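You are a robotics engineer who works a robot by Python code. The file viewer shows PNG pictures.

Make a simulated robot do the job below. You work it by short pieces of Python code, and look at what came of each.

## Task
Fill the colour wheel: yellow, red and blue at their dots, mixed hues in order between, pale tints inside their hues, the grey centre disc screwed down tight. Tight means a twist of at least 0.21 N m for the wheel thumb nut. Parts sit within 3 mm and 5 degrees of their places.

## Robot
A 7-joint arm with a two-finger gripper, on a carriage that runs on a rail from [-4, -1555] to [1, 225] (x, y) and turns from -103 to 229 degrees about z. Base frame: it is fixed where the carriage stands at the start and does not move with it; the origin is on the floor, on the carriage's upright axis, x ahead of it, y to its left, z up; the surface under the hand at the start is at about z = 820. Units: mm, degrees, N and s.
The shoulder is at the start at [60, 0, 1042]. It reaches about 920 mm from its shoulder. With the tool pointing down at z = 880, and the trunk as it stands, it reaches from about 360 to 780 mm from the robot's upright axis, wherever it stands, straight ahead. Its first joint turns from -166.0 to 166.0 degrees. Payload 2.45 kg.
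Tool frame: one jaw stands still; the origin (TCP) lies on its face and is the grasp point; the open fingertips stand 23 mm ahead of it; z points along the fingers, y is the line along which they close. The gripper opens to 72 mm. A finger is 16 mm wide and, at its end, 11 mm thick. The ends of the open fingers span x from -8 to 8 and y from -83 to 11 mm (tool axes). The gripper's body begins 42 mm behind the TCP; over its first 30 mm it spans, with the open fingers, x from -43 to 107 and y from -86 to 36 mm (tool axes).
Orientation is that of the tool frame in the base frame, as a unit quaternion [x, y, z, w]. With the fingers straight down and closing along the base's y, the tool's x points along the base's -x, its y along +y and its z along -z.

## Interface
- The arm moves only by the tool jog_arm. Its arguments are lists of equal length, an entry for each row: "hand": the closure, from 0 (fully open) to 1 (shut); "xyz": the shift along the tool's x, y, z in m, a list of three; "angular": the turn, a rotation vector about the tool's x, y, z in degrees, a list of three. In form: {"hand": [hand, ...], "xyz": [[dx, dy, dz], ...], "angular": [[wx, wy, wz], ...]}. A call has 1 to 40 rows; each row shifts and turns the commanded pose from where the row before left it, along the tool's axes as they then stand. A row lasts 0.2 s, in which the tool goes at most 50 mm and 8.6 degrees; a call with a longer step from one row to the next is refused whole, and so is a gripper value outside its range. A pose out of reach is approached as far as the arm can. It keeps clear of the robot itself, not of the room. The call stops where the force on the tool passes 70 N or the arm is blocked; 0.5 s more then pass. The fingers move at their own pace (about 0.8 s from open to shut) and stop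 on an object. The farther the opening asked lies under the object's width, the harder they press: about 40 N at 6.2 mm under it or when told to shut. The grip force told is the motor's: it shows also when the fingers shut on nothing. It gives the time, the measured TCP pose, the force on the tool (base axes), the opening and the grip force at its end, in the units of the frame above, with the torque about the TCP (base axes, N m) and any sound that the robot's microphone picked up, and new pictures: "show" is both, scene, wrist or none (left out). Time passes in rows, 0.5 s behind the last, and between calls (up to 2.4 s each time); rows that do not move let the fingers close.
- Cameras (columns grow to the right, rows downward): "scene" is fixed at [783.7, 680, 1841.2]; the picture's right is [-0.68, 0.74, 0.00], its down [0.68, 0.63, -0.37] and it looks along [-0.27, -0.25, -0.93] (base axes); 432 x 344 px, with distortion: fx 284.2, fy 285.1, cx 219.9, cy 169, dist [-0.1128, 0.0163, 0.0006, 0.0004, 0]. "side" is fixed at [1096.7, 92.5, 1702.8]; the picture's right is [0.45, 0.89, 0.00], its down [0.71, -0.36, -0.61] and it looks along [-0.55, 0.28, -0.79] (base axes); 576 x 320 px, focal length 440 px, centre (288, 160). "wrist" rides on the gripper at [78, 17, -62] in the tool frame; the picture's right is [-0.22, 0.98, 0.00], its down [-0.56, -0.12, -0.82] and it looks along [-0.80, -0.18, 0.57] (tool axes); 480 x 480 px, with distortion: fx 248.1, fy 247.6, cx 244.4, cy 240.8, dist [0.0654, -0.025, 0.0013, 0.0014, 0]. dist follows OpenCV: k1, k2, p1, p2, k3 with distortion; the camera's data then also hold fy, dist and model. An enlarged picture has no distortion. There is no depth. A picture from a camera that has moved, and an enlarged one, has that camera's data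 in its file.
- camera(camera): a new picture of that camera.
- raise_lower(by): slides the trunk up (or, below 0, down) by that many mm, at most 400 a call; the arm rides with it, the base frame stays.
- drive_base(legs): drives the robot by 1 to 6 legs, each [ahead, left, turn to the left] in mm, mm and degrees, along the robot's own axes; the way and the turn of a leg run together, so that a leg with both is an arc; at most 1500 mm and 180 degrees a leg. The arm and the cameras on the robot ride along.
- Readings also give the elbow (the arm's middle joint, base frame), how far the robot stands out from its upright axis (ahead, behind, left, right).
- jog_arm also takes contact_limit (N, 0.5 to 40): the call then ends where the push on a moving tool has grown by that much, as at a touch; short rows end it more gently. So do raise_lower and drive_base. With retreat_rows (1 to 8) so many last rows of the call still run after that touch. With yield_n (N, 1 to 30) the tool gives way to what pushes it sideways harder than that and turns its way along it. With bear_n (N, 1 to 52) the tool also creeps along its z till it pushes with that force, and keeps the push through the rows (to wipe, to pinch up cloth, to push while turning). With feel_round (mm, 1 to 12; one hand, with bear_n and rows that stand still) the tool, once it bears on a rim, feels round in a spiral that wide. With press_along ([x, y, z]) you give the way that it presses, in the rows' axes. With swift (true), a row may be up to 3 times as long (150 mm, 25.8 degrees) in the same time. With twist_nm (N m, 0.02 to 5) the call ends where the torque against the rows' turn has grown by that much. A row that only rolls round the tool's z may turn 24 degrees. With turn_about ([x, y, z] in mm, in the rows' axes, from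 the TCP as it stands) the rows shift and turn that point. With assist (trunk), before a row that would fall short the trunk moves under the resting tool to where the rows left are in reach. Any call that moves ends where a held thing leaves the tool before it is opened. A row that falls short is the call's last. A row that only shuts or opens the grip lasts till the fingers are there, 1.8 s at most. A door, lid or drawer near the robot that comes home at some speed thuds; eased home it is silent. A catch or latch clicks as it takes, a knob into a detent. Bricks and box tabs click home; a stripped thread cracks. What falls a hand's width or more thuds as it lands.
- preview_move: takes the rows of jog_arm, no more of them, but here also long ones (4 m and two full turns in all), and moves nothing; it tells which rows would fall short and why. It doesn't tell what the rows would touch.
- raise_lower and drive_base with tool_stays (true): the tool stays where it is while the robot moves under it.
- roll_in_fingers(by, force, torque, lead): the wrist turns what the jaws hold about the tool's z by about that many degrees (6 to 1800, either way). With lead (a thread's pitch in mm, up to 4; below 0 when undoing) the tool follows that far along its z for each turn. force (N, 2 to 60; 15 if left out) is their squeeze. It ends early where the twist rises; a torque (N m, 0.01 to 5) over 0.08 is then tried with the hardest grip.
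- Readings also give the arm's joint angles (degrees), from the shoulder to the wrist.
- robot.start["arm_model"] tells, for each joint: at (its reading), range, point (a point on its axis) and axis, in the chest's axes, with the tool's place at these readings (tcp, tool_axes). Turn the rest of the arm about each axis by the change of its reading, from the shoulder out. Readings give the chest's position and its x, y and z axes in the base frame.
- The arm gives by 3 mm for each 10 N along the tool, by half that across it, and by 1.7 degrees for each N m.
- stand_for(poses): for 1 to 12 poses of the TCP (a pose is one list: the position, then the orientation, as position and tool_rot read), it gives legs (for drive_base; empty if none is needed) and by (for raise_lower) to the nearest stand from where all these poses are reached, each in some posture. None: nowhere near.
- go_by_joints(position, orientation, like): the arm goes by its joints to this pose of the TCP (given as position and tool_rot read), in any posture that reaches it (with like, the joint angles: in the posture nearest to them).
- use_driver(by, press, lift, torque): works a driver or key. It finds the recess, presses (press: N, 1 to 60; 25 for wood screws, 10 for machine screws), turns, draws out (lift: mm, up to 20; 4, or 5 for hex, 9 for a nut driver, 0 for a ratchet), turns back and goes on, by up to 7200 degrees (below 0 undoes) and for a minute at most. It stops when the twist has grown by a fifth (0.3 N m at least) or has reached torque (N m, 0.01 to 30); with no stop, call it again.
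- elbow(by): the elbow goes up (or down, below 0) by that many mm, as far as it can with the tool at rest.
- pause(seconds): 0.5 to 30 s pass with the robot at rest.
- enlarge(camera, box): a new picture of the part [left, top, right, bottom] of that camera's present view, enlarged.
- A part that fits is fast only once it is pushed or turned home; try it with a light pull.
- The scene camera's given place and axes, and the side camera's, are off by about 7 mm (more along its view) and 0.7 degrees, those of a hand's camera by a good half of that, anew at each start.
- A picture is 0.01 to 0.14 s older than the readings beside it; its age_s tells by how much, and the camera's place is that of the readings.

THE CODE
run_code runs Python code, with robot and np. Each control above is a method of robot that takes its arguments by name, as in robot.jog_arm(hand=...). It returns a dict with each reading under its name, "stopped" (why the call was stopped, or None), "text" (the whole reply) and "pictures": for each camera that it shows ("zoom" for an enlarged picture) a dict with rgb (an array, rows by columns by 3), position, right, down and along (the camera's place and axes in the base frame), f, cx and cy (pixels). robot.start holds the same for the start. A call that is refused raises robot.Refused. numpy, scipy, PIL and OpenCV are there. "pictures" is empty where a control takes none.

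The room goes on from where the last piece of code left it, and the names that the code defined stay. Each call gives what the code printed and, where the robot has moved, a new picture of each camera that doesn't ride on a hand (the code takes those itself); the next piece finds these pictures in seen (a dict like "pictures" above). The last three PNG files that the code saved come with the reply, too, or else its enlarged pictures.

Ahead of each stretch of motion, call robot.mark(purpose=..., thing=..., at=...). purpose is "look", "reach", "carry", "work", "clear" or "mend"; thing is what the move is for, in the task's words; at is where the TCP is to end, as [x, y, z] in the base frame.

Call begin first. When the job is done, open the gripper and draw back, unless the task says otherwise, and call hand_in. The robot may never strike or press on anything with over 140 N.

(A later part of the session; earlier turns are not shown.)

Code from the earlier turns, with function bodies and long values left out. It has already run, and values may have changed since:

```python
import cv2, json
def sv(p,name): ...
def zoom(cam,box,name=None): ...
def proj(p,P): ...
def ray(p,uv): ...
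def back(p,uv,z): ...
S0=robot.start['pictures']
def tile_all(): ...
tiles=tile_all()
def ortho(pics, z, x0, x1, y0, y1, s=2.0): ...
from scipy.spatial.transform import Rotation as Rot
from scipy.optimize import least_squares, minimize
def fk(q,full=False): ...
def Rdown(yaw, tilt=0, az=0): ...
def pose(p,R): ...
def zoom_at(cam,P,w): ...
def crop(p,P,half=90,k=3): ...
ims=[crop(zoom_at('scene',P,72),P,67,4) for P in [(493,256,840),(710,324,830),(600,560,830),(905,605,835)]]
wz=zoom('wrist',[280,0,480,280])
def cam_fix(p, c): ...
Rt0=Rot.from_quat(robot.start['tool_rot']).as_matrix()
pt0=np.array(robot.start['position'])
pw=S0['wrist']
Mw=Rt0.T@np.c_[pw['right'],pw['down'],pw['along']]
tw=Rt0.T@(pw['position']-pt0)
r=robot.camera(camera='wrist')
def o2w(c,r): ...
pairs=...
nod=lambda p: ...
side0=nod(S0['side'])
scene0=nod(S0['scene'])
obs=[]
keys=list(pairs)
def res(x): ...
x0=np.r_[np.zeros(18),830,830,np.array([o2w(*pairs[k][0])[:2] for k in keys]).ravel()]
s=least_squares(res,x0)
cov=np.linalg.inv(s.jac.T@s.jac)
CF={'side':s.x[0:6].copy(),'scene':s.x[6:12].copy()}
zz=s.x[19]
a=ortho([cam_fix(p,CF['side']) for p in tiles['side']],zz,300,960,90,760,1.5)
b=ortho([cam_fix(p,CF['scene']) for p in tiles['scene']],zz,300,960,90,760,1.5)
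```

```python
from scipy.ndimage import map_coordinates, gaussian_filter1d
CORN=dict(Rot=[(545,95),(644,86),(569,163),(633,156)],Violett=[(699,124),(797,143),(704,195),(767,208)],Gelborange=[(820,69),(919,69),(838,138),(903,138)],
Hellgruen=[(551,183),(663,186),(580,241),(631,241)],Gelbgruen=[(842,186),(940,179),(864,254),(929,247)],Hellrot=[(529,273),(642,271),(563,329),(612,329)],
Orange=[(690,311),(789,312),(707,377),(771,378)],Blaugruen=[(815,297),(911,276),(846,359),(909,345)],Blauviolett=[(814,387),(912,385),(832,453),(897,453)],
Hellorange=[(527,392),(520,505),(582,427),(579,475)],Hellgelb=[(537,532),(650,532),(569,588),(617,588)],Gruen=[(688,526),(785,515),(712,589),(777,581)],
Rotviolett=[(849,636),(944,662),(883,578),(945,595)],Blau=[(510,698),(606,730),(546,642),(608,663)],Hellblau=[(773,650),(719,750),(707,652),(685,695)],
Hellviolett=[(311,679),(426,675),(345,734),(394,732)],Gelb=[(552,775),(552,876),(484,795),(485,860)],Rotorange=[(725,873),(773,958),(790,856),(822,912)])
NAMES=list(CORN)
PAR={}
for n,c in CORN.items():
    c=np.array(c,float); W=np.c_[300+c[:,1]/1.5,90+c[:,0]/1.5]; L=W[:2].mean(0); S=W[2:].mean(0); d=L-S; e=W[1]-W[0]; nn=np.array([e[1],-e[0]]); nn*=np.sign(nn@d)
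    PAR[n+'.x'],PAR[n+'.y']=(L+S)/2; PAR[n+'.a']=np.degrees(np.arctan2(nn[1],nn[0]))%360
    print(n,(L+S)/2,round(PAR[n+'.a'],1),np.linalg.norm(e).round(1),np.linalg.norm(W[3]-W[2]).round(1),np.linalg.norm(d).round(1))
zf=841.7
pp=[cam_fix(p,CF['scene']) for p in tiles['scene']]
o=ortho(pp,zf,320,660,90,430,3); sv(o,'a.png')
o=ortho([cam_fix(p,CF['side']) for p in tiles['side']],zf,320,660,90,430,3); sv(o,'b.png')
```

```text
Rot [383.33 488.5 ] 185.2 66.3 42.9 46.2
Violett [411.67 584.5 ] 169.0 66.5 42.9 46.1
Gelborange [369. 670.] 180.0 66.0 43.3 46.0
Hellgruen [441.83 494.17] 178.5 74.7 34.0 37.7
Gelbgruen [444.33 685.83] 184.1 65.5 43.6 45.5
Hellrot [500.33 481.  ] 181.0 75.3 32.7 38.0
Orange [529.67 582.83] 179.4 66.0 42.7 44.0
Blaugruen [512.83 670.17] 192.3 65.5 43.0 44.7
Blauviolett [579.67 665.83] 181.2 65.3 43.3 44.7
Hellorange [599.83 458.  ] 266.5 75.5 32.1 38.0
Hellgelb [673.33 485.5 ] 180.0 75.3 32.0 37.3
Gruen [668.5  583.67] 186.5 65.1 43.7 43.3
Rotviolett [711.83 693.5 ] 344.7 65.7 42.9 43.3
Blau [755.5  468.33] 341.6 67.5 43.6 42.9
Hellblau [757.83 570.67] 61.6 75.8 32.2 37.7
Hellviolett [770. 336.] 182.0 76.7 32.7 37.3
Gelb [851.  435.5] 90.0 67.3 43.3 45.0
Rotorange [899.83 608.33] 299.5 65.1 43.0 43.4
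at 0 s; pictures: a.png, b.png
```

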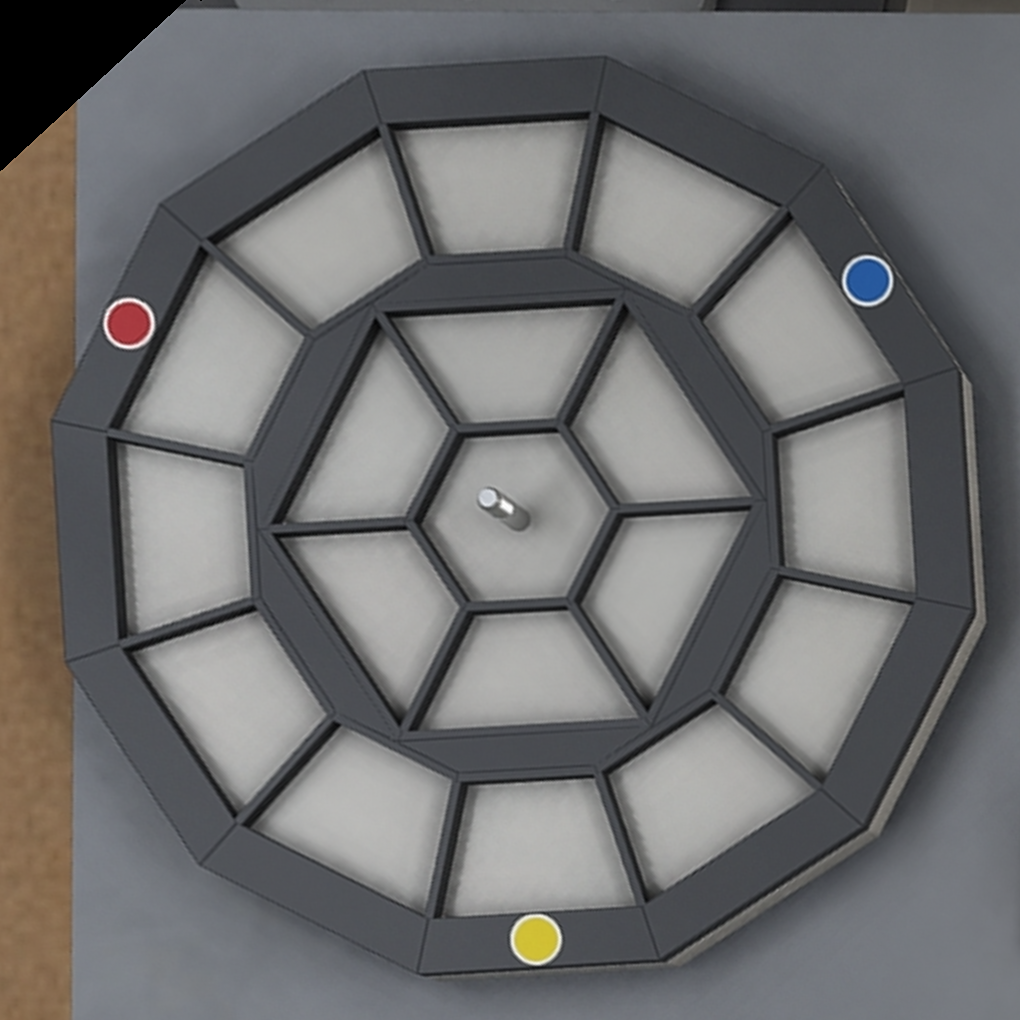

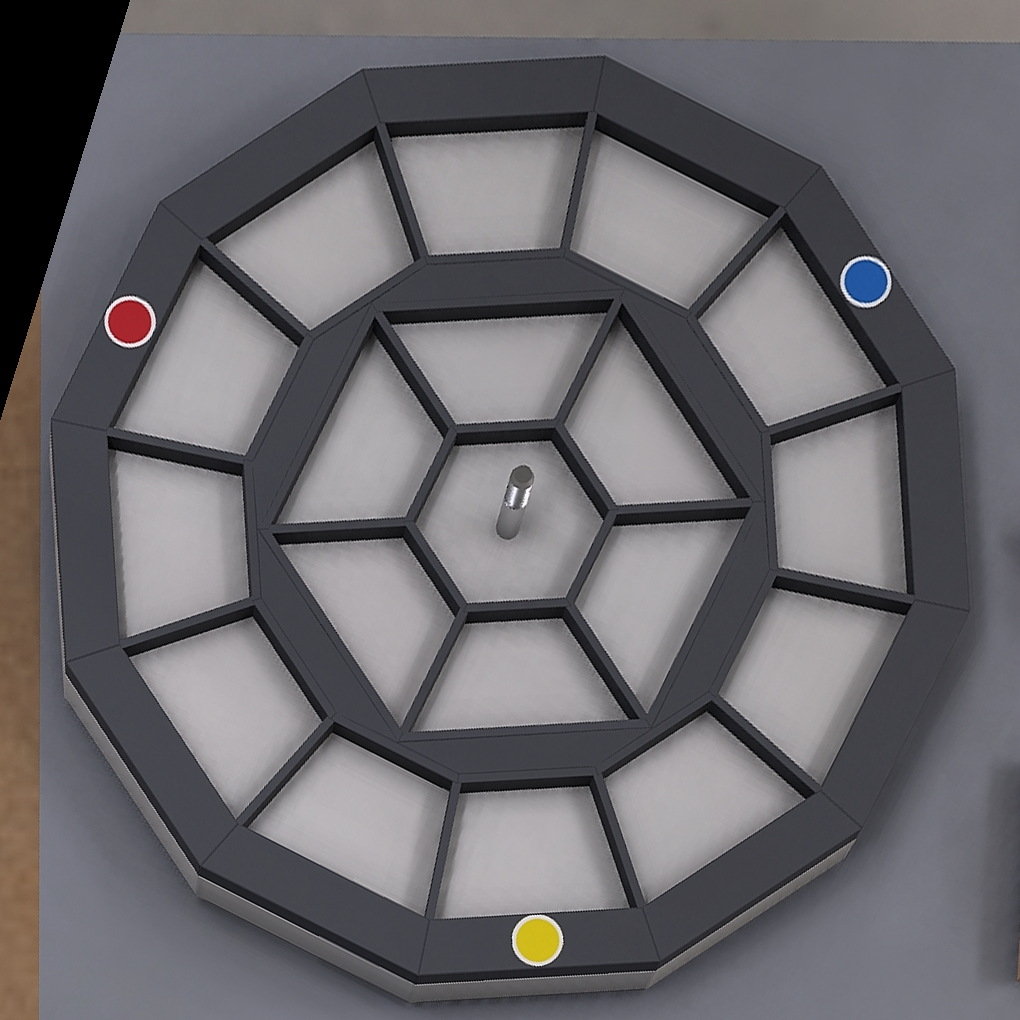

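```python
PAR.update({'wx':492.,'wy':260.3,'wa':3.4,'zt':819.,'hf':22.5,'dp':6.,'a0':28.,'a1':31.,'a2':70.,'a3':86.5,'a4':132.,'wh':1.5,'th':10.,
 'H.d':22.,'H.w':27.,'T.d':18.6,'T.w':27.,'H.k':-3.,'T.k':-2.,'hk':24.,'rk':8.,
 'disc.x':597.5,'disc.y':562.5,'disc.r':25.,'disc.h':14.,'nut.x':705.,'nut.y':333.,'nut.r':16.,'nut.h':16.})
for c in ['side','scene']:
    for i in range(6): PAR[f'{c}.{i}']=CF[c][i]
for i in range(6): PAR[f'wrist.{i}']=0.
def typ(n): return 'T' if n.startswith('Hell') else 'H'
def rot2(a): a=np.radians(a); return np.array([[np.cos(a),-np.sin(a)],[np.sin(a),np.cos(a)]])
def piece_poly(P,t):
    d,w=P[t+'.d'],P[t+'.w']; s=np.tan(np.radians(30 if t=='T' else 15))*d
    return np.array([[-d,-(w-s)],[d,-(w+s)],[d,w+s],[-d,w-s]])   # ccw, +x outward
def pocket_poly(P,t):
    r0,r1,h=(P['a1'],P['a2'],30) if t=='T' else (P['a3'],P['a4'],15); h=np.radians(h)
    f=lambda r:r*np.tan(h)-P['wh']/np.cos(h)
    return np.array([[r0,-f(r0)],[r1,-f(r1)],[r1,f(r1)],[r0,f(r0)]])
def circ(r,n=16): a=np.arange(n)*2*np.pi/n; return np.c_[np.cos(a),np.sin(a)]*r/np.cos(np.pi/n)*(1-0.3*(np.pi/n)**2/2)
def prisms(P):
    # name -> (poly ccw world, ztop, zbot, hole?)
    o={}; c=np.array([P['wx'],P['wy']]); zf=P['zt']+P['hf']
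    for t,n in(('H',12),('T',6)):
        pl=pocket_poly(P,t)
        for i in range(n): o[f'p{t}{i}']=(pl@rot2(P['wa']+i*360/n).T+c,zf,zf-P['dp'],1)
    a=np.radians(P['wa']+30+60*np.arange(6)); o['pC']=(np.c_[np.cos(a),np.sin(a)]*P['a0']/np.cos(np.pi/6)+c,zf,zf-P['dp'],1)
    for n in NAMES:
        t=typ(n); R=rot2(P[n+'.a']); c=np.array([P[n+'.x'],P[n+'.y']]); z0=P['zt']
        o[n]=(piece_poly(P,t)@R.T+c,z0+P['th'],z0,0)
        zk=z0+P['th']+P['hk']; o['k'+n]=(circ(P['rk'],12)+R@[P[t+'.k'],0]+c,zk-1.2,zk-1.2,2)
    for n in('disc','nut'): o[n]=(circ(P[n+'.r'],20)+[P[n+'.x'],P[n+'.y']],P['zt']+P[n+'.h'],P['zt'],0)
    return o
def segs(P):
    o=prisms(P); A=[];B=[]
    for k,(pl,z1,z0,h) in o.items():
        n=len(pl); q=np.roll(pl,-1,0)
        for z in(z1,z0): A.append(np.c_[pl,np.full(n,z)]); B.append(np.c_[q,np.full(n,z)])
    return np.vstack(A),np.vstack(B)
def seg_info(P):
    o=prisms(P); I=[]
    for k,(pl,z1,z0,h) in o.items():
        for top in(1,0): I+=[(k,top,h)]*len(pl)
    return I
def orth(M): U,_,Vt=np.linalg.svd(M); return U@Vt
Mw=orth(Mw)
def cam_of(p,P):
    c=np.array([P[f"{p['cam']}.{i}"] for i in range(6)])
    if p['cam']!='wrist': return cam_fix(p,c)
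    M=orth(np.c_[p['right'],p['down'],p['along']]); Rt=M@Mw.T
    q=cam_fix(p,np.r_[Rt@c[:3],Rt@c[3:]])
    if 'id' in p and f"v{p['id']}.0" in P: q=cam_fix(q,np.array([P[f"v{p['id']}.{i}"] for i in range(6)]))
    return q
def edge_pts(img,uv,nrm,w,pol=0):
    ts=np.arange(-w-1,w+1.01,.5); U=uv[:,None,:]+ts[None,:,None]*nrm[:,None,:]; tg=np.c_[-nrm[:,1],nrm[:,0]]
    pr=0
    for o in(-1,0,1):
        V=U+o*tg[:,None,:]; pr=pr+np.stack([map_coordinates(img[...,c],[V[...,1],V[...,0]],order=1,mode='nearest') for c in range(3)],-1)/3
    g=gaussian_filter1d(pr,1.4,axis=1,order=1)*2
    m=np.linalg.norm(g,axis=2) if pol==0 else np.clip(pol*g.sum(2)/1.732,0,None)
    mw=m*np.exp(-.5*(ts/(1.2*w))**2); i=mw[:,2:-2].argmax(1)+2; r=np.arange(len(i))
    a,b,c=m[r,i-1],m[r,i],m[r,i+1]; den=a-2*b+c; off=np.where(den<-1e-6,.5*(a-c)/np.minimum(den,-1e-6),0).clip(-1,1)
    ok=(b>=a)&(b>=c)
    return uv+(ts[i]+off*.5)[:,None]*nrm,np.where(ok,b,0)
def measure(p,P,wmm=2.,only=None,skip=(),thr=7):
    q=cam_of(p,P); A,B=segs(P); I=seg_info(P); img=p['rgb'].astype(np.float32); H,W=img.shape[:2]; out=[]
    for j,(k,top,h) in enumerate(I):
        if (only is not None and k not in only) or k in skip: continue
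        a,b=A[j],B[j]; e=b-a; L=np.linalg.norm(e); n3=np.array([e[1],-e[0],0])/L; mid=(a+b)/2
        dist=(mid-q['position'])@q['along']
        if dist<30: continue
        facing=(q['position']-mid)@n3>0
        if h==2:
            if not top: continue
            v=q['position']-mid; v/=np.linalg.norm(v)
            if v@n3>0.04: continue
        elif h==1:
            if facing!=bool(top): continue
        elif facing==bool(top): continue
        if h==0 and not top and k in NAMES+['disc','nut'] and p['cam']=='scene' and False: continue
        sc=q['f']/np.linalg.norm(mid-q['position'])
        ts=np.array([.5]) if L<9 else np.linspace(6,L-6,max(2,int((L-12)/5)))/L
        X=a+ts[:,None]*e; uv=proj(q,X); t2=proj(q,X+e/L*.5)-uv; t2/=np.linalg.norm(t2,axis=1)[:,None]; nr=np.c_[t2[:,1],-t2[:,0]]
        nr*=np.sign(((proj(q,X+n3*.5)-uv)*nr).sum(1))[:,None]
        w=float(np.clip(wmm*sc,1.5,14)); ok=(uv[:,0]>w+2)&(uv[:,0]<W-w-3)&(uv[:,1]>w+2)&(uv[:,1]<H-w-3)
        if 'mask' in p: ok&=p['mask'][uv[:,1].clip(0,H-1).astype(int),uv[:,0].clip(0,W-1).astype(int)]
        if not ok.any(): continue
        m,st=edge_pts(img,uv[ok],nr[ok],w,-1 if h==1 else 0)
        for mm,s_ in zip(m,st):
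            if s_>(thr*1.5 if h==1 else thr): out.append((j,mm[0],mm[1],1. if (top or h==1) else .4))
    if not out: return None
    out=np.array(out); c={k:v for k,v in p.items() if k!='rgb'}; c.update(position=np.zeros(3),right=np.array([1.,0,0]),down=np.array([0,1.,0]),along=np.array([0,0,1.]))
    return dict(j=out[:,0].astype(int),n=ray(c,out[:,1:3]),uv=out[:,1:3],w=out[:,3],p=p)
def edge_res(ms,P):
    A,B=segs(P); R=[]
    for m in ms:
        q=cam_of(m['p'],P); M=np.c_[q['right'],q['down'],q['along']]
        a=(A[m['j']]-q['position'])@M; b=(B[m['j']]-q['position'])@M; l=np.cross(a,b); l/=np.linalg.norm(l[:,:2],axis=1)[:,None]
        R.append((l*m['n']).sum(1)*q['f']*m['w'])
    return R
PRI={}
for c,k in(('side',1),('scene',1),('wrist',.6)):
    for i in range(6): PRI[f'{c}.{i}']=(0,k*(5 if i<3 else .45))
PRI['zt']=(820,5)
def fit(ms,P,free,sig=.6,pri=PRI,extra=None):
    pk=[k for k in free if k in pri]
    def f(x):
        Q=dict(P); Q.update(zip(free,x)); e=np.concatenate(edge_res(ms,Q))/sig
        e=np.sign(e)*np.sqrt(np.log1p(e*e))*.5
        return np.r_[e,[(Q[k]-pri[k][0])/pri[k][1] for k in pk],extra(Q) if extra else []]
    s=least_squares(f,[P[k] for k in free],method='trf',max_nfev=14,diff_step=None,x_scale=1.)
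    Q=dict(P); Q.update(zip(free,s.x)); sd=np.sqrt(np.diag(np.linalg.pinv(s.jac.T@s.jac)))
    return Q,dict(zip(free,sd))
for c in tiles:
    for p in tiles[c]: p['cam']=c
wz['cam']='wrist'
PICS=tiles['side']+tiles['scene']+[wz]
import time; t=time.time()
for wmm in(2.5,1.2):
    ms=[m for m in (measure(p,PAR,wmm,only=None if p['cam']!='wrist' else [k for k in prisms(PAR) if k[0]=='p']) for p in PICS) if m]
    PAR,SD=fit(ms,PAR,list(PAR))
    e=np.concatenate(edge_res(ms,PAR)); print(len(e),np.median(abs(e)),time.time()-t)
print({k:(round(v,2),round(SD[k],2)) for k,v in PAR.items()})
```

```text
3281 0.13278734294172256 10.570124864578247
3292 0.11241801425943976 22.20549488067627
{'Rot.x': (np.float64(379.54), np.float64(2.72)), 'Rot.y': (np.float64(490.03), np.float64(2.72)), 'Rot.a': (np.float64(185.67), np.float64(0.45)), 'Violett.x': (np.float64(407.85), np.float64(2.81)), 'Violett.y': (np.float64(586.47), np.float64(2.89)), 'Violett.a': (np.float64(168.86), np.float64(0.58)), 'Gelborange.x': (np.float64(364.52), np.float64(2.99)), 'Gelborange.y': (np.float64(672.42), np.float64(3.12)), 'Gelborange.a': (np.float64(181.06), np.float64(0.55)), 'Hellgruen.x': (np.float64(439.64), np.float64(2.66)), 'Hellgruen.y': (np.float64(496.17), np.float64(2.7)), 'Hellgruen.a': (np.float64(179.0), np.float64(0.39)), 'Gelbgruen.x': (np.float64(439.99), np.float64(2.93)), 'Gelbgruen.y': (np.float64(688.84), np.float64(3.11)), 'Gelbgruen.a': (np.float64(184.93), np.float64(0.5)), 'Hellrot.x': (np.float64(497.9), np.float64(2.6)), 'Hellrot.y': (np.float64(483.14), np.float64(2.65)), 'Hellrot.a': (np.float64(181.17), np.float64(0.41)), 'Orange.x': (np.float64(526.73), np.float64(2.71)), 'Orange.y': (np.float64(585.16), np.float64(2.83)), 'Orange.a': (np.float64(179.12), np.float64(0.41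)), 'Blaugruen.x': (np.float64(509.29), np.float64(2.85)), 'Blaugruen.y': (np.float64(672.57), np.float64(3.04)), 'Blaugruen.a': (np.float64(193.14), np.float64(0.45)), 'Blauviolett.x': (np.float64(576.45), np.float64(2.82)), 'Blauviolett.y': (np.float64(668.67), np.float64(3.02)), 'Blauviolett.a': (np.float64(181.34), np.float64(0.49)), 'Hellorange.x': (np.float64(598.13), np.float64(2.54)), 'Hellorange.y': (np.float64(460.47), np.float64(2.59)), 'Hellorange.a': (np.float64(266.49), np.float64(0.4)), 'Hellgelb.x': (np.float64(671.57), np.float64(2.59)), 'Hellgelb.y': (np.float64(488.24), np.float64(2.65)), 'Hellgelb.a': (np.float64(180.4), np.float64(0.34)), 'Gruen.x': (np.float64(665.86), np.float64(2.71)), 'Gruen.y': (np.float64(586.32), np.float64(2.84)), 'Gruen.a': (np.float64(186.84), np.float64(0.5)), 'Rotviolett.x': (np.float64(709.65), np.float64(2.9)), 'Rotviolett.y': (np.float64(696.71), np.float64(3.12)), 'Rotviolett.a': (np.float64(344.34), np.float64(0.59)), 'Blau.x': (np.float64(753.83), np.float64(2.63)), 'Blau.y': (np.float64(471.31), np.float64(2.66)), 'Blau.a': (np.float64(342.17), np.float64(0.58)), 'Hellblau.x': (np.float64(755.78), np.float64(2.75)), 'Hellblau.y': (np.float64(574.17), np.float64(2.85)), 'Hellblau.a': (np.float64(62.06), np.float64(0.29)), 'Hellviolett.x': (np.float64(768.91), np.float64(2.55)), 'Hellviolett.y': (np.float64(338.83), np.float64(2.51)), 'Hellviolett.a': (np.float64(182.32), np.float64(0.3)), 'Gelb.x': (np.float64(849.55), np.float64(2.73)), 'Gelb.y': (np.float64(438.9), np.float64(2.68)), 'Gelb.a': (np.float64(91.87), np.float64(0.41)), 'Rotorange.x': (np.float64(898.23), np.float64(3.0)), 'Rotorange.y': (np.float64(612.11), np.float64(3.04)), 'Rotorange.a': (np.float64(299.51), np.float64(0.43)), 'wx': (np.float64(489.58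), np.float64(2.45)), 'wy': (np.float64(262.02), np.float64(2.42)), 'wa': (np.float64(3.67), np.float64(0.18)), 'zt': (np.float64(820.62), np.float64(2.96)), 'hf': (np.float64(18.58), np.float64(0.29)), 'dp': (np.float64(5.68), np.float64(0.15)), 'a0': (np.float64(28.39), np.float64(0.14)), 'a1': (np.float64(31.47), np.float64(0.15)), 'a2': (np.float64(70.3), np.float64(0.29)), 'a3': (np.float64(88.37), np.float64(0.36)), 'a4': (np.float64(133.16), np.float64(0.54)), 'wh': (np.float64(1.53), np.float64(0.04)), 'th': (np.float64(9.38), np.float64(0.29)), 'H.d': (np.float64(21.65), np.float64(0.13)), 'H.w': (np.float64(27.3), np.float64(0.13)), 'T.d': (np.float64(18.68), np.float64(0.13)), 'T.w': (np.float64(26.76), np.float64(0.15)), 'H.k': (np.float64(-3.96), np.float64(0.1)), 'T.k': (np.float64(-3.85), np.float64(0.15)), 'hk': (np.float64(22.53), np.float64(0.22)), 'rk': (np.float64(7.45), np.float64(0.08)), 'disc.x': (np.float64(595.48), np.float64(2.67)), 'disc.y': (np.float64(565.93), np.float64(2.79)), 'disc.r': (np.float64(24.76), np.float64(0.24)), 'disc.h': (np.float64(12.3), np.float64(0.65)), 'nut.x': (np.float64(705.47), np.float64(2.53)), 'nut.y': (np.float64(336.23), np.float64(2.55)), 'nut.r': (np.float64(12.96), np.float64(0.54)), 'nut.h': (np.float64(45.45), np.float64(6.52)), 'side.0': (np.float64(-1.06), np.float64(3.19)), 'side.1': (np.float64(-4.46), np.float64(2.92)), 'side.2': (np.float64(-8.01), np.float64(2.65)), 'side.3': (np.float64(0.24), np.float64(0.03)), 'side.4': (np.float64(-0.04), np.float64(0.03)), 'side.5': (np.float64(0.15), np.float64(0.18)), 'scene.0': (np.float64(0.09), np.float64(3.03)), 'scene.1': (np.float64(0.6), np.float64(3.16)), 'scene.2': (np.float64(7.29), np.float64(3.08)), 'scene.3': (np.float64(0.31), np.float64(0.06)),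 'scene.4': (np.float64(0.37), np.float64(0.07)), 'scene.5': (np.float64(0.17), np.float64(0.18)), 'wrist.0': (np.float64(-0.36), np.float64(2.59)), 'wrist.1': (np.float64(1.4), np.float64(2.51)), 'wrist.2': (np.float64(-0.04), np.float64(2.24)), 'wrist.3': (np.float64(-0.12), np.float64(0.18)), 'wrist.4': (np.float64(0.01), np.float64(0.19)), 'wrist.5': (np.float64(-0.05), np.float64(0.18))}
at 0 s; pictures: none, as the robot has not moved
```

```python
PAR={k:float(v) for k,v in PAR.items()}
def overlay(p,P,k=2,only=None,col=(0,255,255)):
    q=cam_of(p,P); im=cv2.resize(p['rgb'],None,fx=k,fy=k,interpolation=cv2.INTER_CUBIC); A,B=segs(P); I=seg_info(P)
    for j,(n,top,h) in enumerate(I):
        if only is not None and n not in only: continue
        X=np.linspace(A[j],B[j],5)
        if (((X-q['position'])@q['along'])<20).any(): continue
        uv=(proj(q,X)+.5)*k-.5
        if np.abs(uv).max()>3000: continue
        cv2.polylines(im,[(uv*16).astype(np.int32)],False,col if top else (255,0,255),1,cv2.LINE_AA,4)
    return im
sv(np.vstack([overlay(tiles['side'][11],PAR),overlay(tiles['side'][12],PAR)]),'a.png')
sv(np.vstack([overlay(tiles['side'][8],PAR),overlay(tiles['side'][19],PAR)]),'b.png')
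sv(np.hstack([overlay(tiles['scene'][11],PAR),overlay(tiles['scene'][7],PAR)]),'c.png')
```

```text
at 0 s; pictures: a.png, b.png, c.png
```

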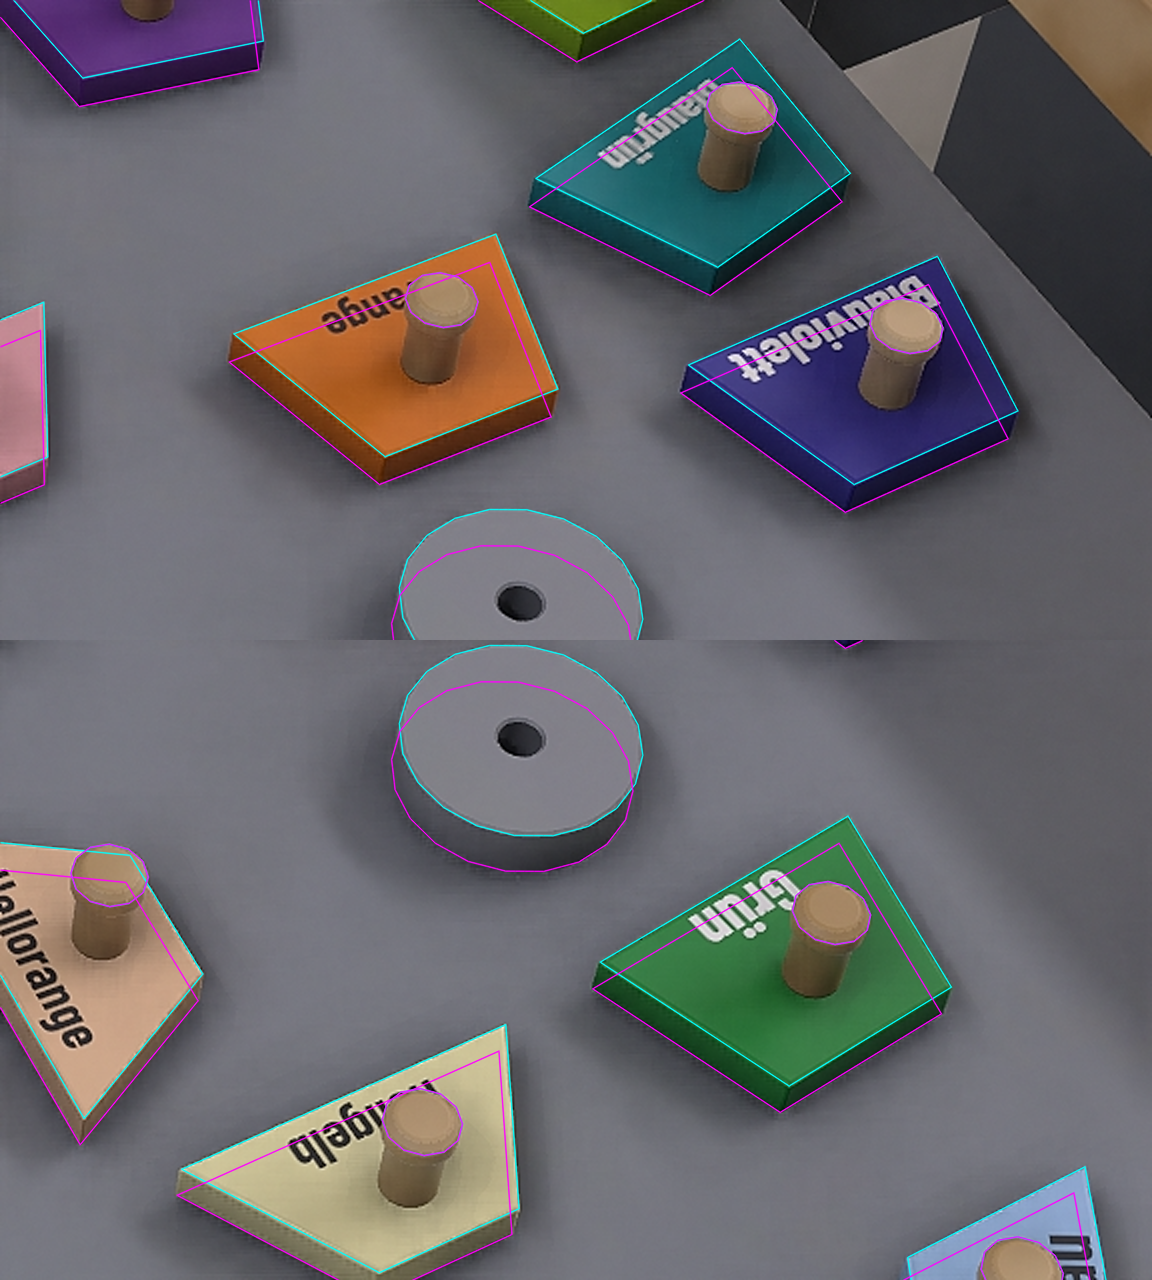

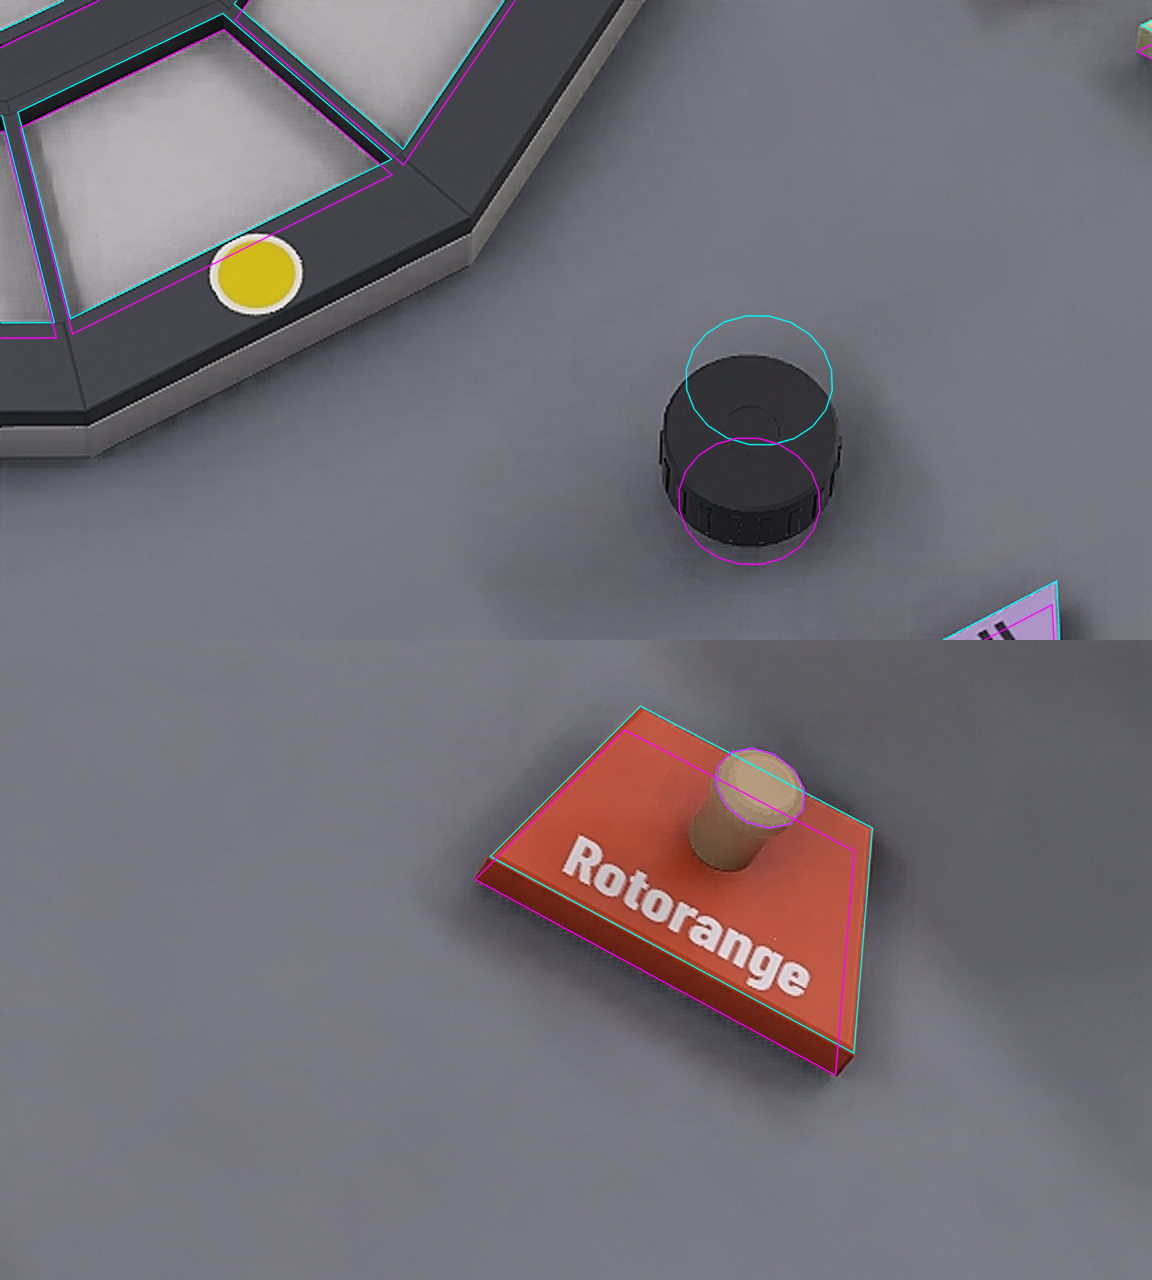

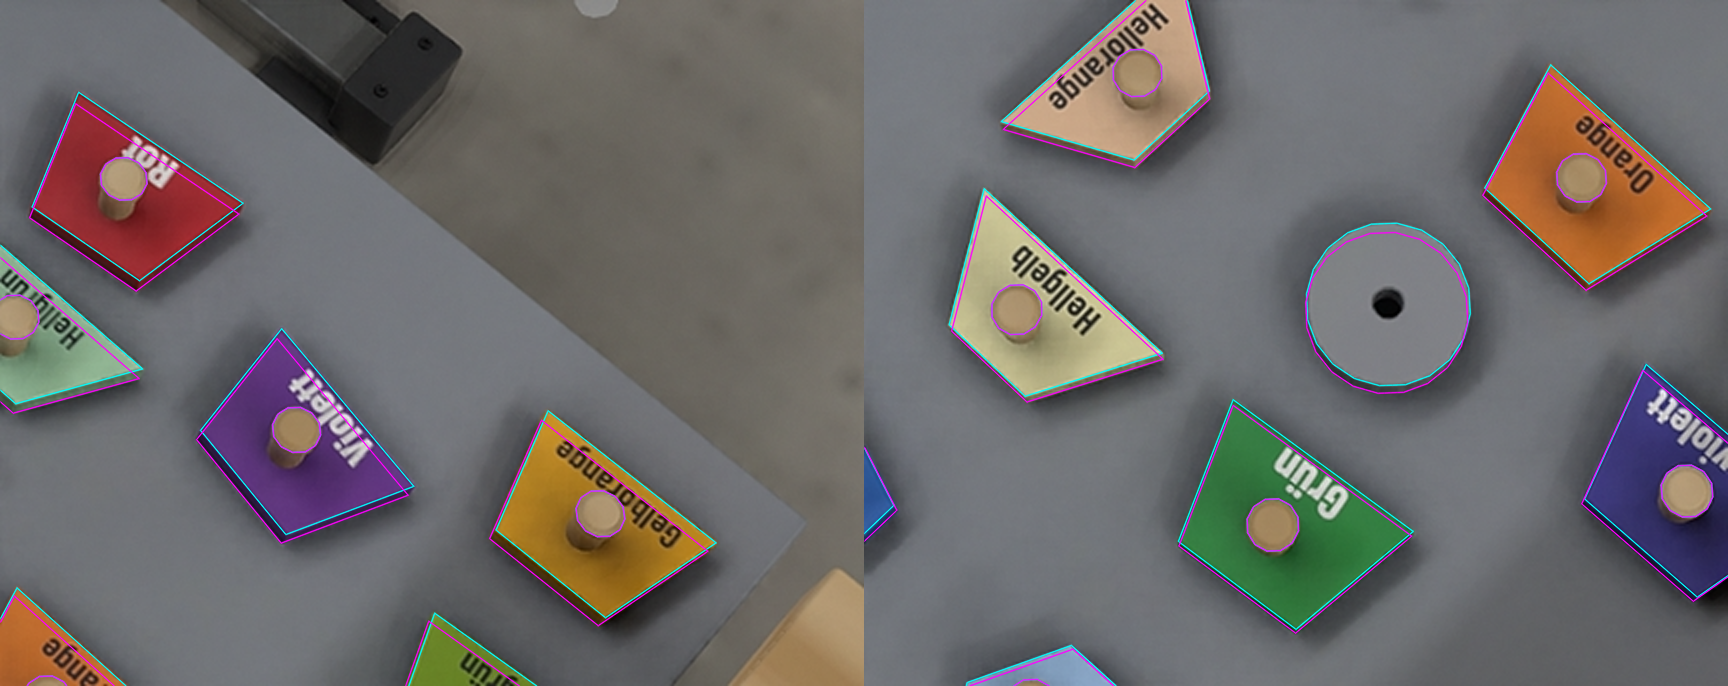

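```python
sv(cv2.resize(zoom('side',[10,0,200,150])['rgb'],None,fx=2,fy=2,interpolation=cv2.INTER_CUBIC),'a.png')
sv(cv2.resize(zoom('scene',[130,0,280,120])['rgb'],None,fx=2,fy=2,interpolation=cv2.INTER_CUBIC),'b.png')
sv(cv2.resize(zoom('wrist',[0,130,320,340])['rgb'],None,fx=2,fy=2,interpolation=cv2.INTER_CUBIC),'c.png')
```

```text
at 0 s; pictures: a.png, b.png, c.png
```

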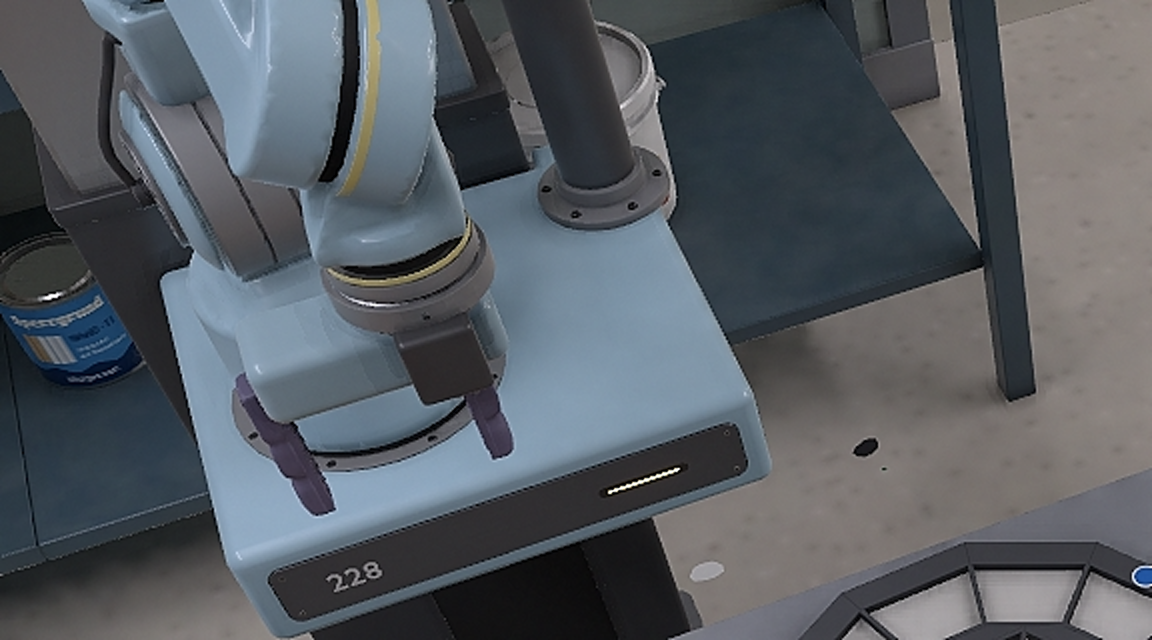

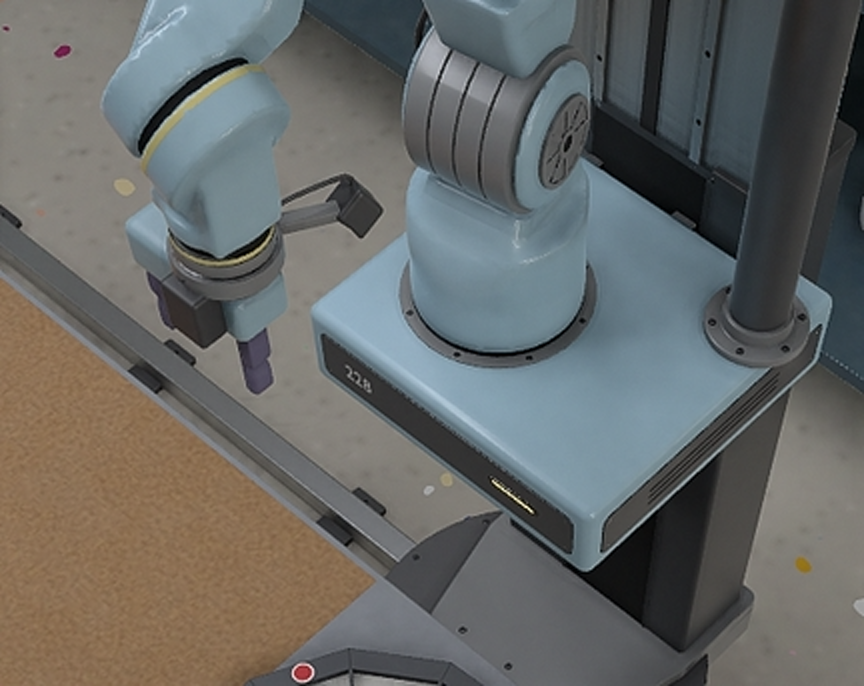

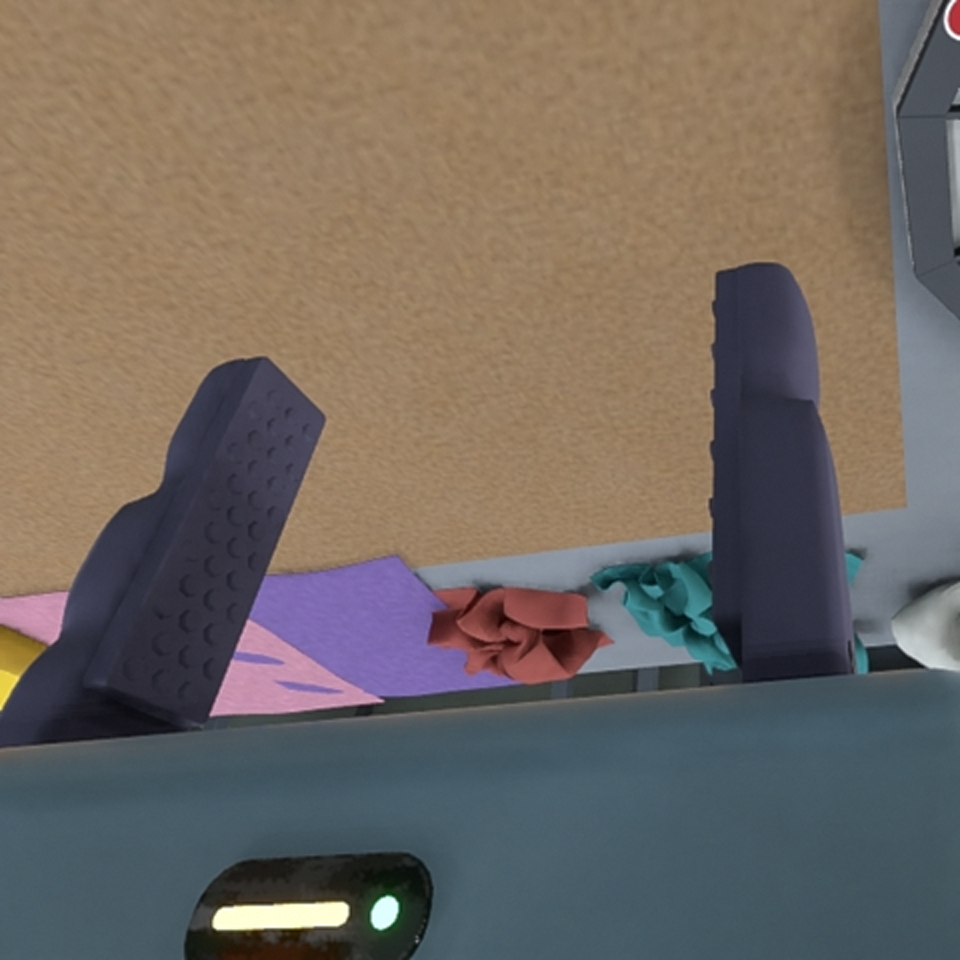

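```python
def tri(obs):
    A=np.zeros((3,3)); b=np.zeros(3)
    for p,uv in obs:
        d=ray(p,uv)[0]; d/=np.linalg.norm(d); M=np.eye(3)-np.outer(d,d); A+=M; b+=M@p['position']
    X=np.linalg.solve(A,b); return X,[np.round(proj(p,X)[0]-uv,1) for p,uv in obs]
def zc(cam,box,name=None):
    z=zoom(cam,box,name); z['cam']=cam; return z
z=zc('wrist',[0,130,320,340]); q=cam_of(z,PAR)
for P in [(8,0,23),(8,11,23),(-8,0,23),(8,-72,23),(-8,-72,23),(8,-83,23),(0,0,0)]:
    print(P,proj(q,pt0+Rt0@np.array(P))[0]*2, proj(z,pt0+Rt0@np.array(P))[0]*2)
a=zc('side',[240,230,420,320]); b=zc('scene',[65,170,175,260])
sv(cv2.resize(a['rgb'],None,fx=2,fy=2,interpolation=cv2.INTER_CUBIC),'a.png'); sv(cv2.resize(b['rgb'],None,fx=2,fy=2,interpolation=cv2.INTER_CUBIC),'b.png')
cl_a,cl_b=a,b
S0['side']['cam']='side'; S0['scene']['cam']='scene'
print('bench corner',tri([(cam_of(S0['side'],PAR),(374,66)),(cam_of(S0['scene'],PAR),(311.5,197))]))
# nut and stud from the earlier crops
def uncrop(cam,P,w,half,k,uv):
    p=zoom_at(cam,P,w); u,v=proj(p,P)[0]; p['cam']=cam
    return cam_of(p,PAR),np.array(uv)/k+[u-half,v-half]
print('stud top',tri([uncrop('side',(478,268,840),96,90,3,(268,234)),uncrop('scene',(493,256,840),72,67,4,(259,247))]))
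print('nut top',tri([uncrop('side',(695,343,830),96,90,3,(823-540,265)),uncrop('scene',(710,324,830),72,67,4,(815-536,274))]))
print('disc hole',tri([uncrop('side',(591,573,830),96,90,3,(275,812-540)),uncrop('scene',(600,560,830),72,67,4,(264,821-536))]))
```

```text
(8, 0, 23) [700.53 271.98] [712.55 271.93]
(8, 11, 23) [777.8  257.82] [790.02 257.82]
(-8, 0, 23) [725.5  352.91] [736.33 352.83]
(8, -72, 23) [256.36 353.35] [267.81 352.92]
(-8, -72, 23) [321.65 418.73] [332.01 418.24]
(8, -83, 23) [196.63 364.3 ] [208.09 363.8 ]
(0, 0, 0) [712.11 433.76] [724.63 433.74]
bench corner (array([351.03, 735.04, 887.93]), [array([0.2, 0.1]), array([ 0. , -0.2])])
stud top (array([489.63, 262.12, 858.  ]), [array([-0.5, -0.3]), array([-0. ,  0.3])])
nut top (array([705.04, 335.7 , 847.1 ]), [array([-0.2, -0.1]), array([-0. ,  0.1])])
disc hole (array([595.22, 566.17, 832.87]), [array([0.2, 0.1]), array([ 0. , -0.2])])
at 0 s; pictures: a.png, b.png
```

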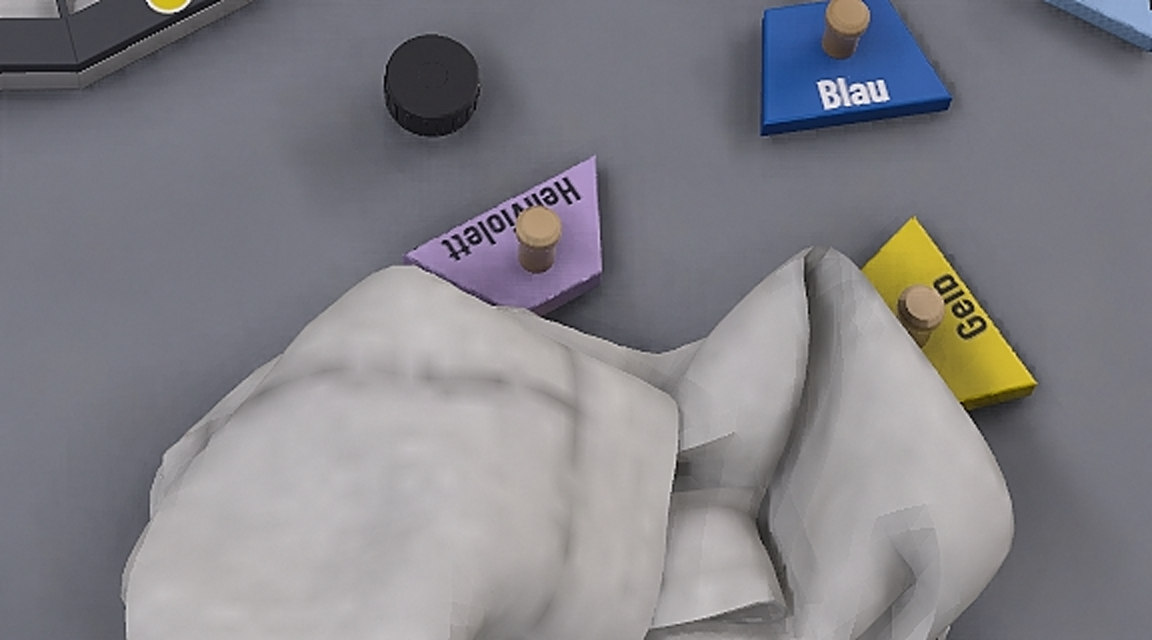

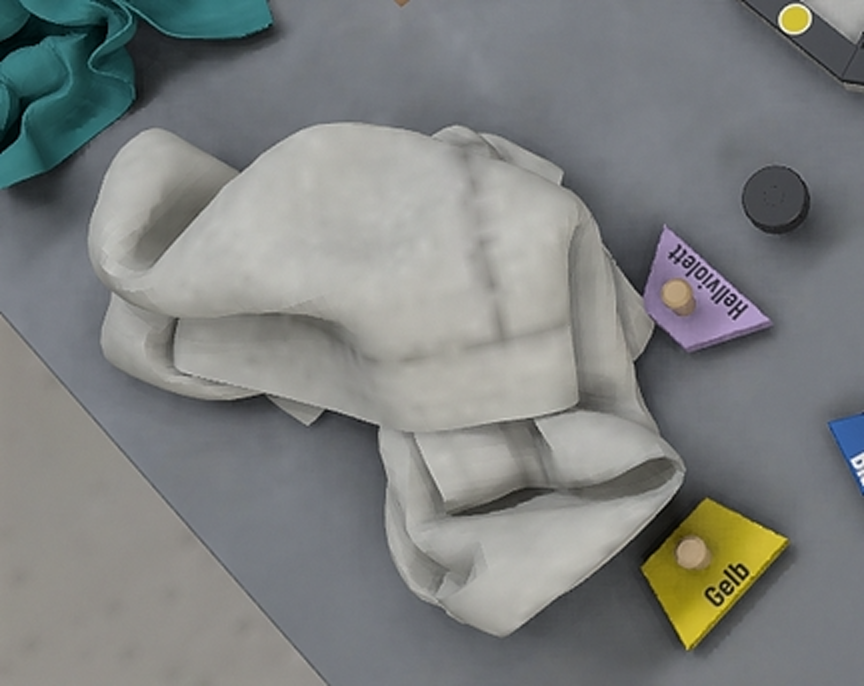

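```python
A_,B_=cam_of(cl_a,PAR),cam_of(cl_b,PAR)
for a,b in [((818,250),(681,468)),((678,400),(577,403)),((578,412),(500,340)),((783,612),(445,512)),((735,434),(535,420)),((400,268),(575,200)),((525,310),(652,325)),((1012,520),(505,635)),((300,375),(465,160))]:
    print(tri([(A_,np.array(a)/2),(B_,np.array(b)/2)]))
PAR['nut.x'],PAR['nut.y'],PAR['nut.r'],PAR['nut.h']=705.04,335.7,16,26.5
def knob(n,P=None):
    P=P or PAR; return np.array([P[n+'.x'],P[n+'.y']])+rot2(P[n+'.a'])@[P[typ(n)+'.k'],0]
SLOT=dict(Gelb=0,Gelbgruen=30,Gruen=60,Blaugruen=90,Blau=120,Blauviolett=150,Violett=180,Rotviolett=210,Rot=240,Rotorange=270,Orange=300,Gelborange=330,
 Hellgelb=0,Hellgruen=60,Hellblau=120,Hellviolett=180,Hellrot=240,Hellorange=300)
def slot(n,P=None):
    P=P or PAR; a=P['wa']+SLOT[n]; r=(P['a1']+P['a2'])/2 if typ(n)=='T' else (P['a3']+P['a4'])/2
    c=np.array([P['wx'],P['wy']])+rot2(a)@[r,0]; return c,a,c+rot2(a)@[P[typ(n)+'.k'],0]
wrap=lambda a:(a+180)%360-180
for n in SLOT:
    k=knob(n); c,a,kk=slot(n); print(n,k,'r',round(np.hypot(k[0]-1,k[1]-225)),'az',round(np.degrees(np.arctan2(k[1]-225,k[0]-1))),'->',kk,'turn',round(wrap(a-PAR[n+'.a']),1))
```

```text
(array([825.48, 408.67, 870.16]), [array([0.6, 0.4]), array([ 0.1, -0.5])])
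(array([841.34, 346.81, 855.66]), [array([-2.7, -1.9]), array([-0.7,  2.1])])
(array([842.93, 308.71, 889.22]), [array([-0.3, -0.2]), array([-0.1,  0.2])])
(array([914.23, 340.45, 859.46]), [array([0.5, 0.4]), array([ 0.1, -0.4])])
(array([861.66, 347.97, 878.37]), [array([-8. , -5.5]), array([-2.1,  5.9])])
(array([776.07, 282.76, 886.6 ]), [array([-2.5, -1.8]), array([-0.5,  1.9])])
(array([787.39, 330.52, 822.67]), [array([4.5, 3. ]), array([ 0.9, -3.5])])
(array([927.07, 408.85, 881.11]), [array([1.7, 1.1]), array([ 0.5, -1.3])])
(array([798.94, 236.58, 902.82]), [array([-2.9, -2.1]), array([-0.6,  2.2])])
Gelb [849.68 434.94] r 874 az 14 -> [596.16 268.85] turn -88.2
Gelbgruen [443.94 689.18] r 642 az 46 -> [578.47 321.23] turn -151.3
Gruen [669.8 586.8] r 760 az 28 -> [536.96 357.74] turn -123.2
Blaugruen [513.15 673.47] r 681 az 41 -> [482.75 368.6 ] turn -99.5
Blau [750.05 472.53] r 789 az 18 -> [430.38 350.91] turn 141.5
Blauviolett [580.41 668.76] r 730 az 37 -> [393.87 309.4 ] turn -27.7
Violett [411.73 585.7 ] r 547 az 41 -> [383.   255.19] turn 14.8
Rotviolett [705.84 697.78] r 849 az 34 -> [400.7  202.82] turn -130.7
Rot [383.48 490.42] r 466 az 35 -> [442.21 166.31] turn 58.0
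Rotorange [896.28 615.56] r 977 az 24 -> [496.41 155.44] turn -25.8
Orange [530.69 585.1 ] r 641 az 34 -> [548.79 173.14] turn 124.6
Gelborange [368.49 672.49] r 579 az 51 -> [585.3  214.65] turn 152.6
Hellgelb [675.41 488.27] r 724 az 21 -> [536.52 265.03] turn -176.7
Hellgruen [443.48 496.11] r 519 az 31 -> [510.45 304.18] turn -115.3
Hellblau [753.98 570.77] r 829 az 25 -> [463.51 301.17] turn 61.6
Hellviolett [772.75 338.99] r 780 az 8 -> [442.64 259.01] turn 1.3
Hellrot [501.75 483.22] r 563 az 27 -> [468.72 219.87] turn 62.5
Hellorange [598.37 464.31] r 644 az 22 -> [515.66 222.87] turn 37.2
at 0 s; pictures: none, as the robot has not moved
```

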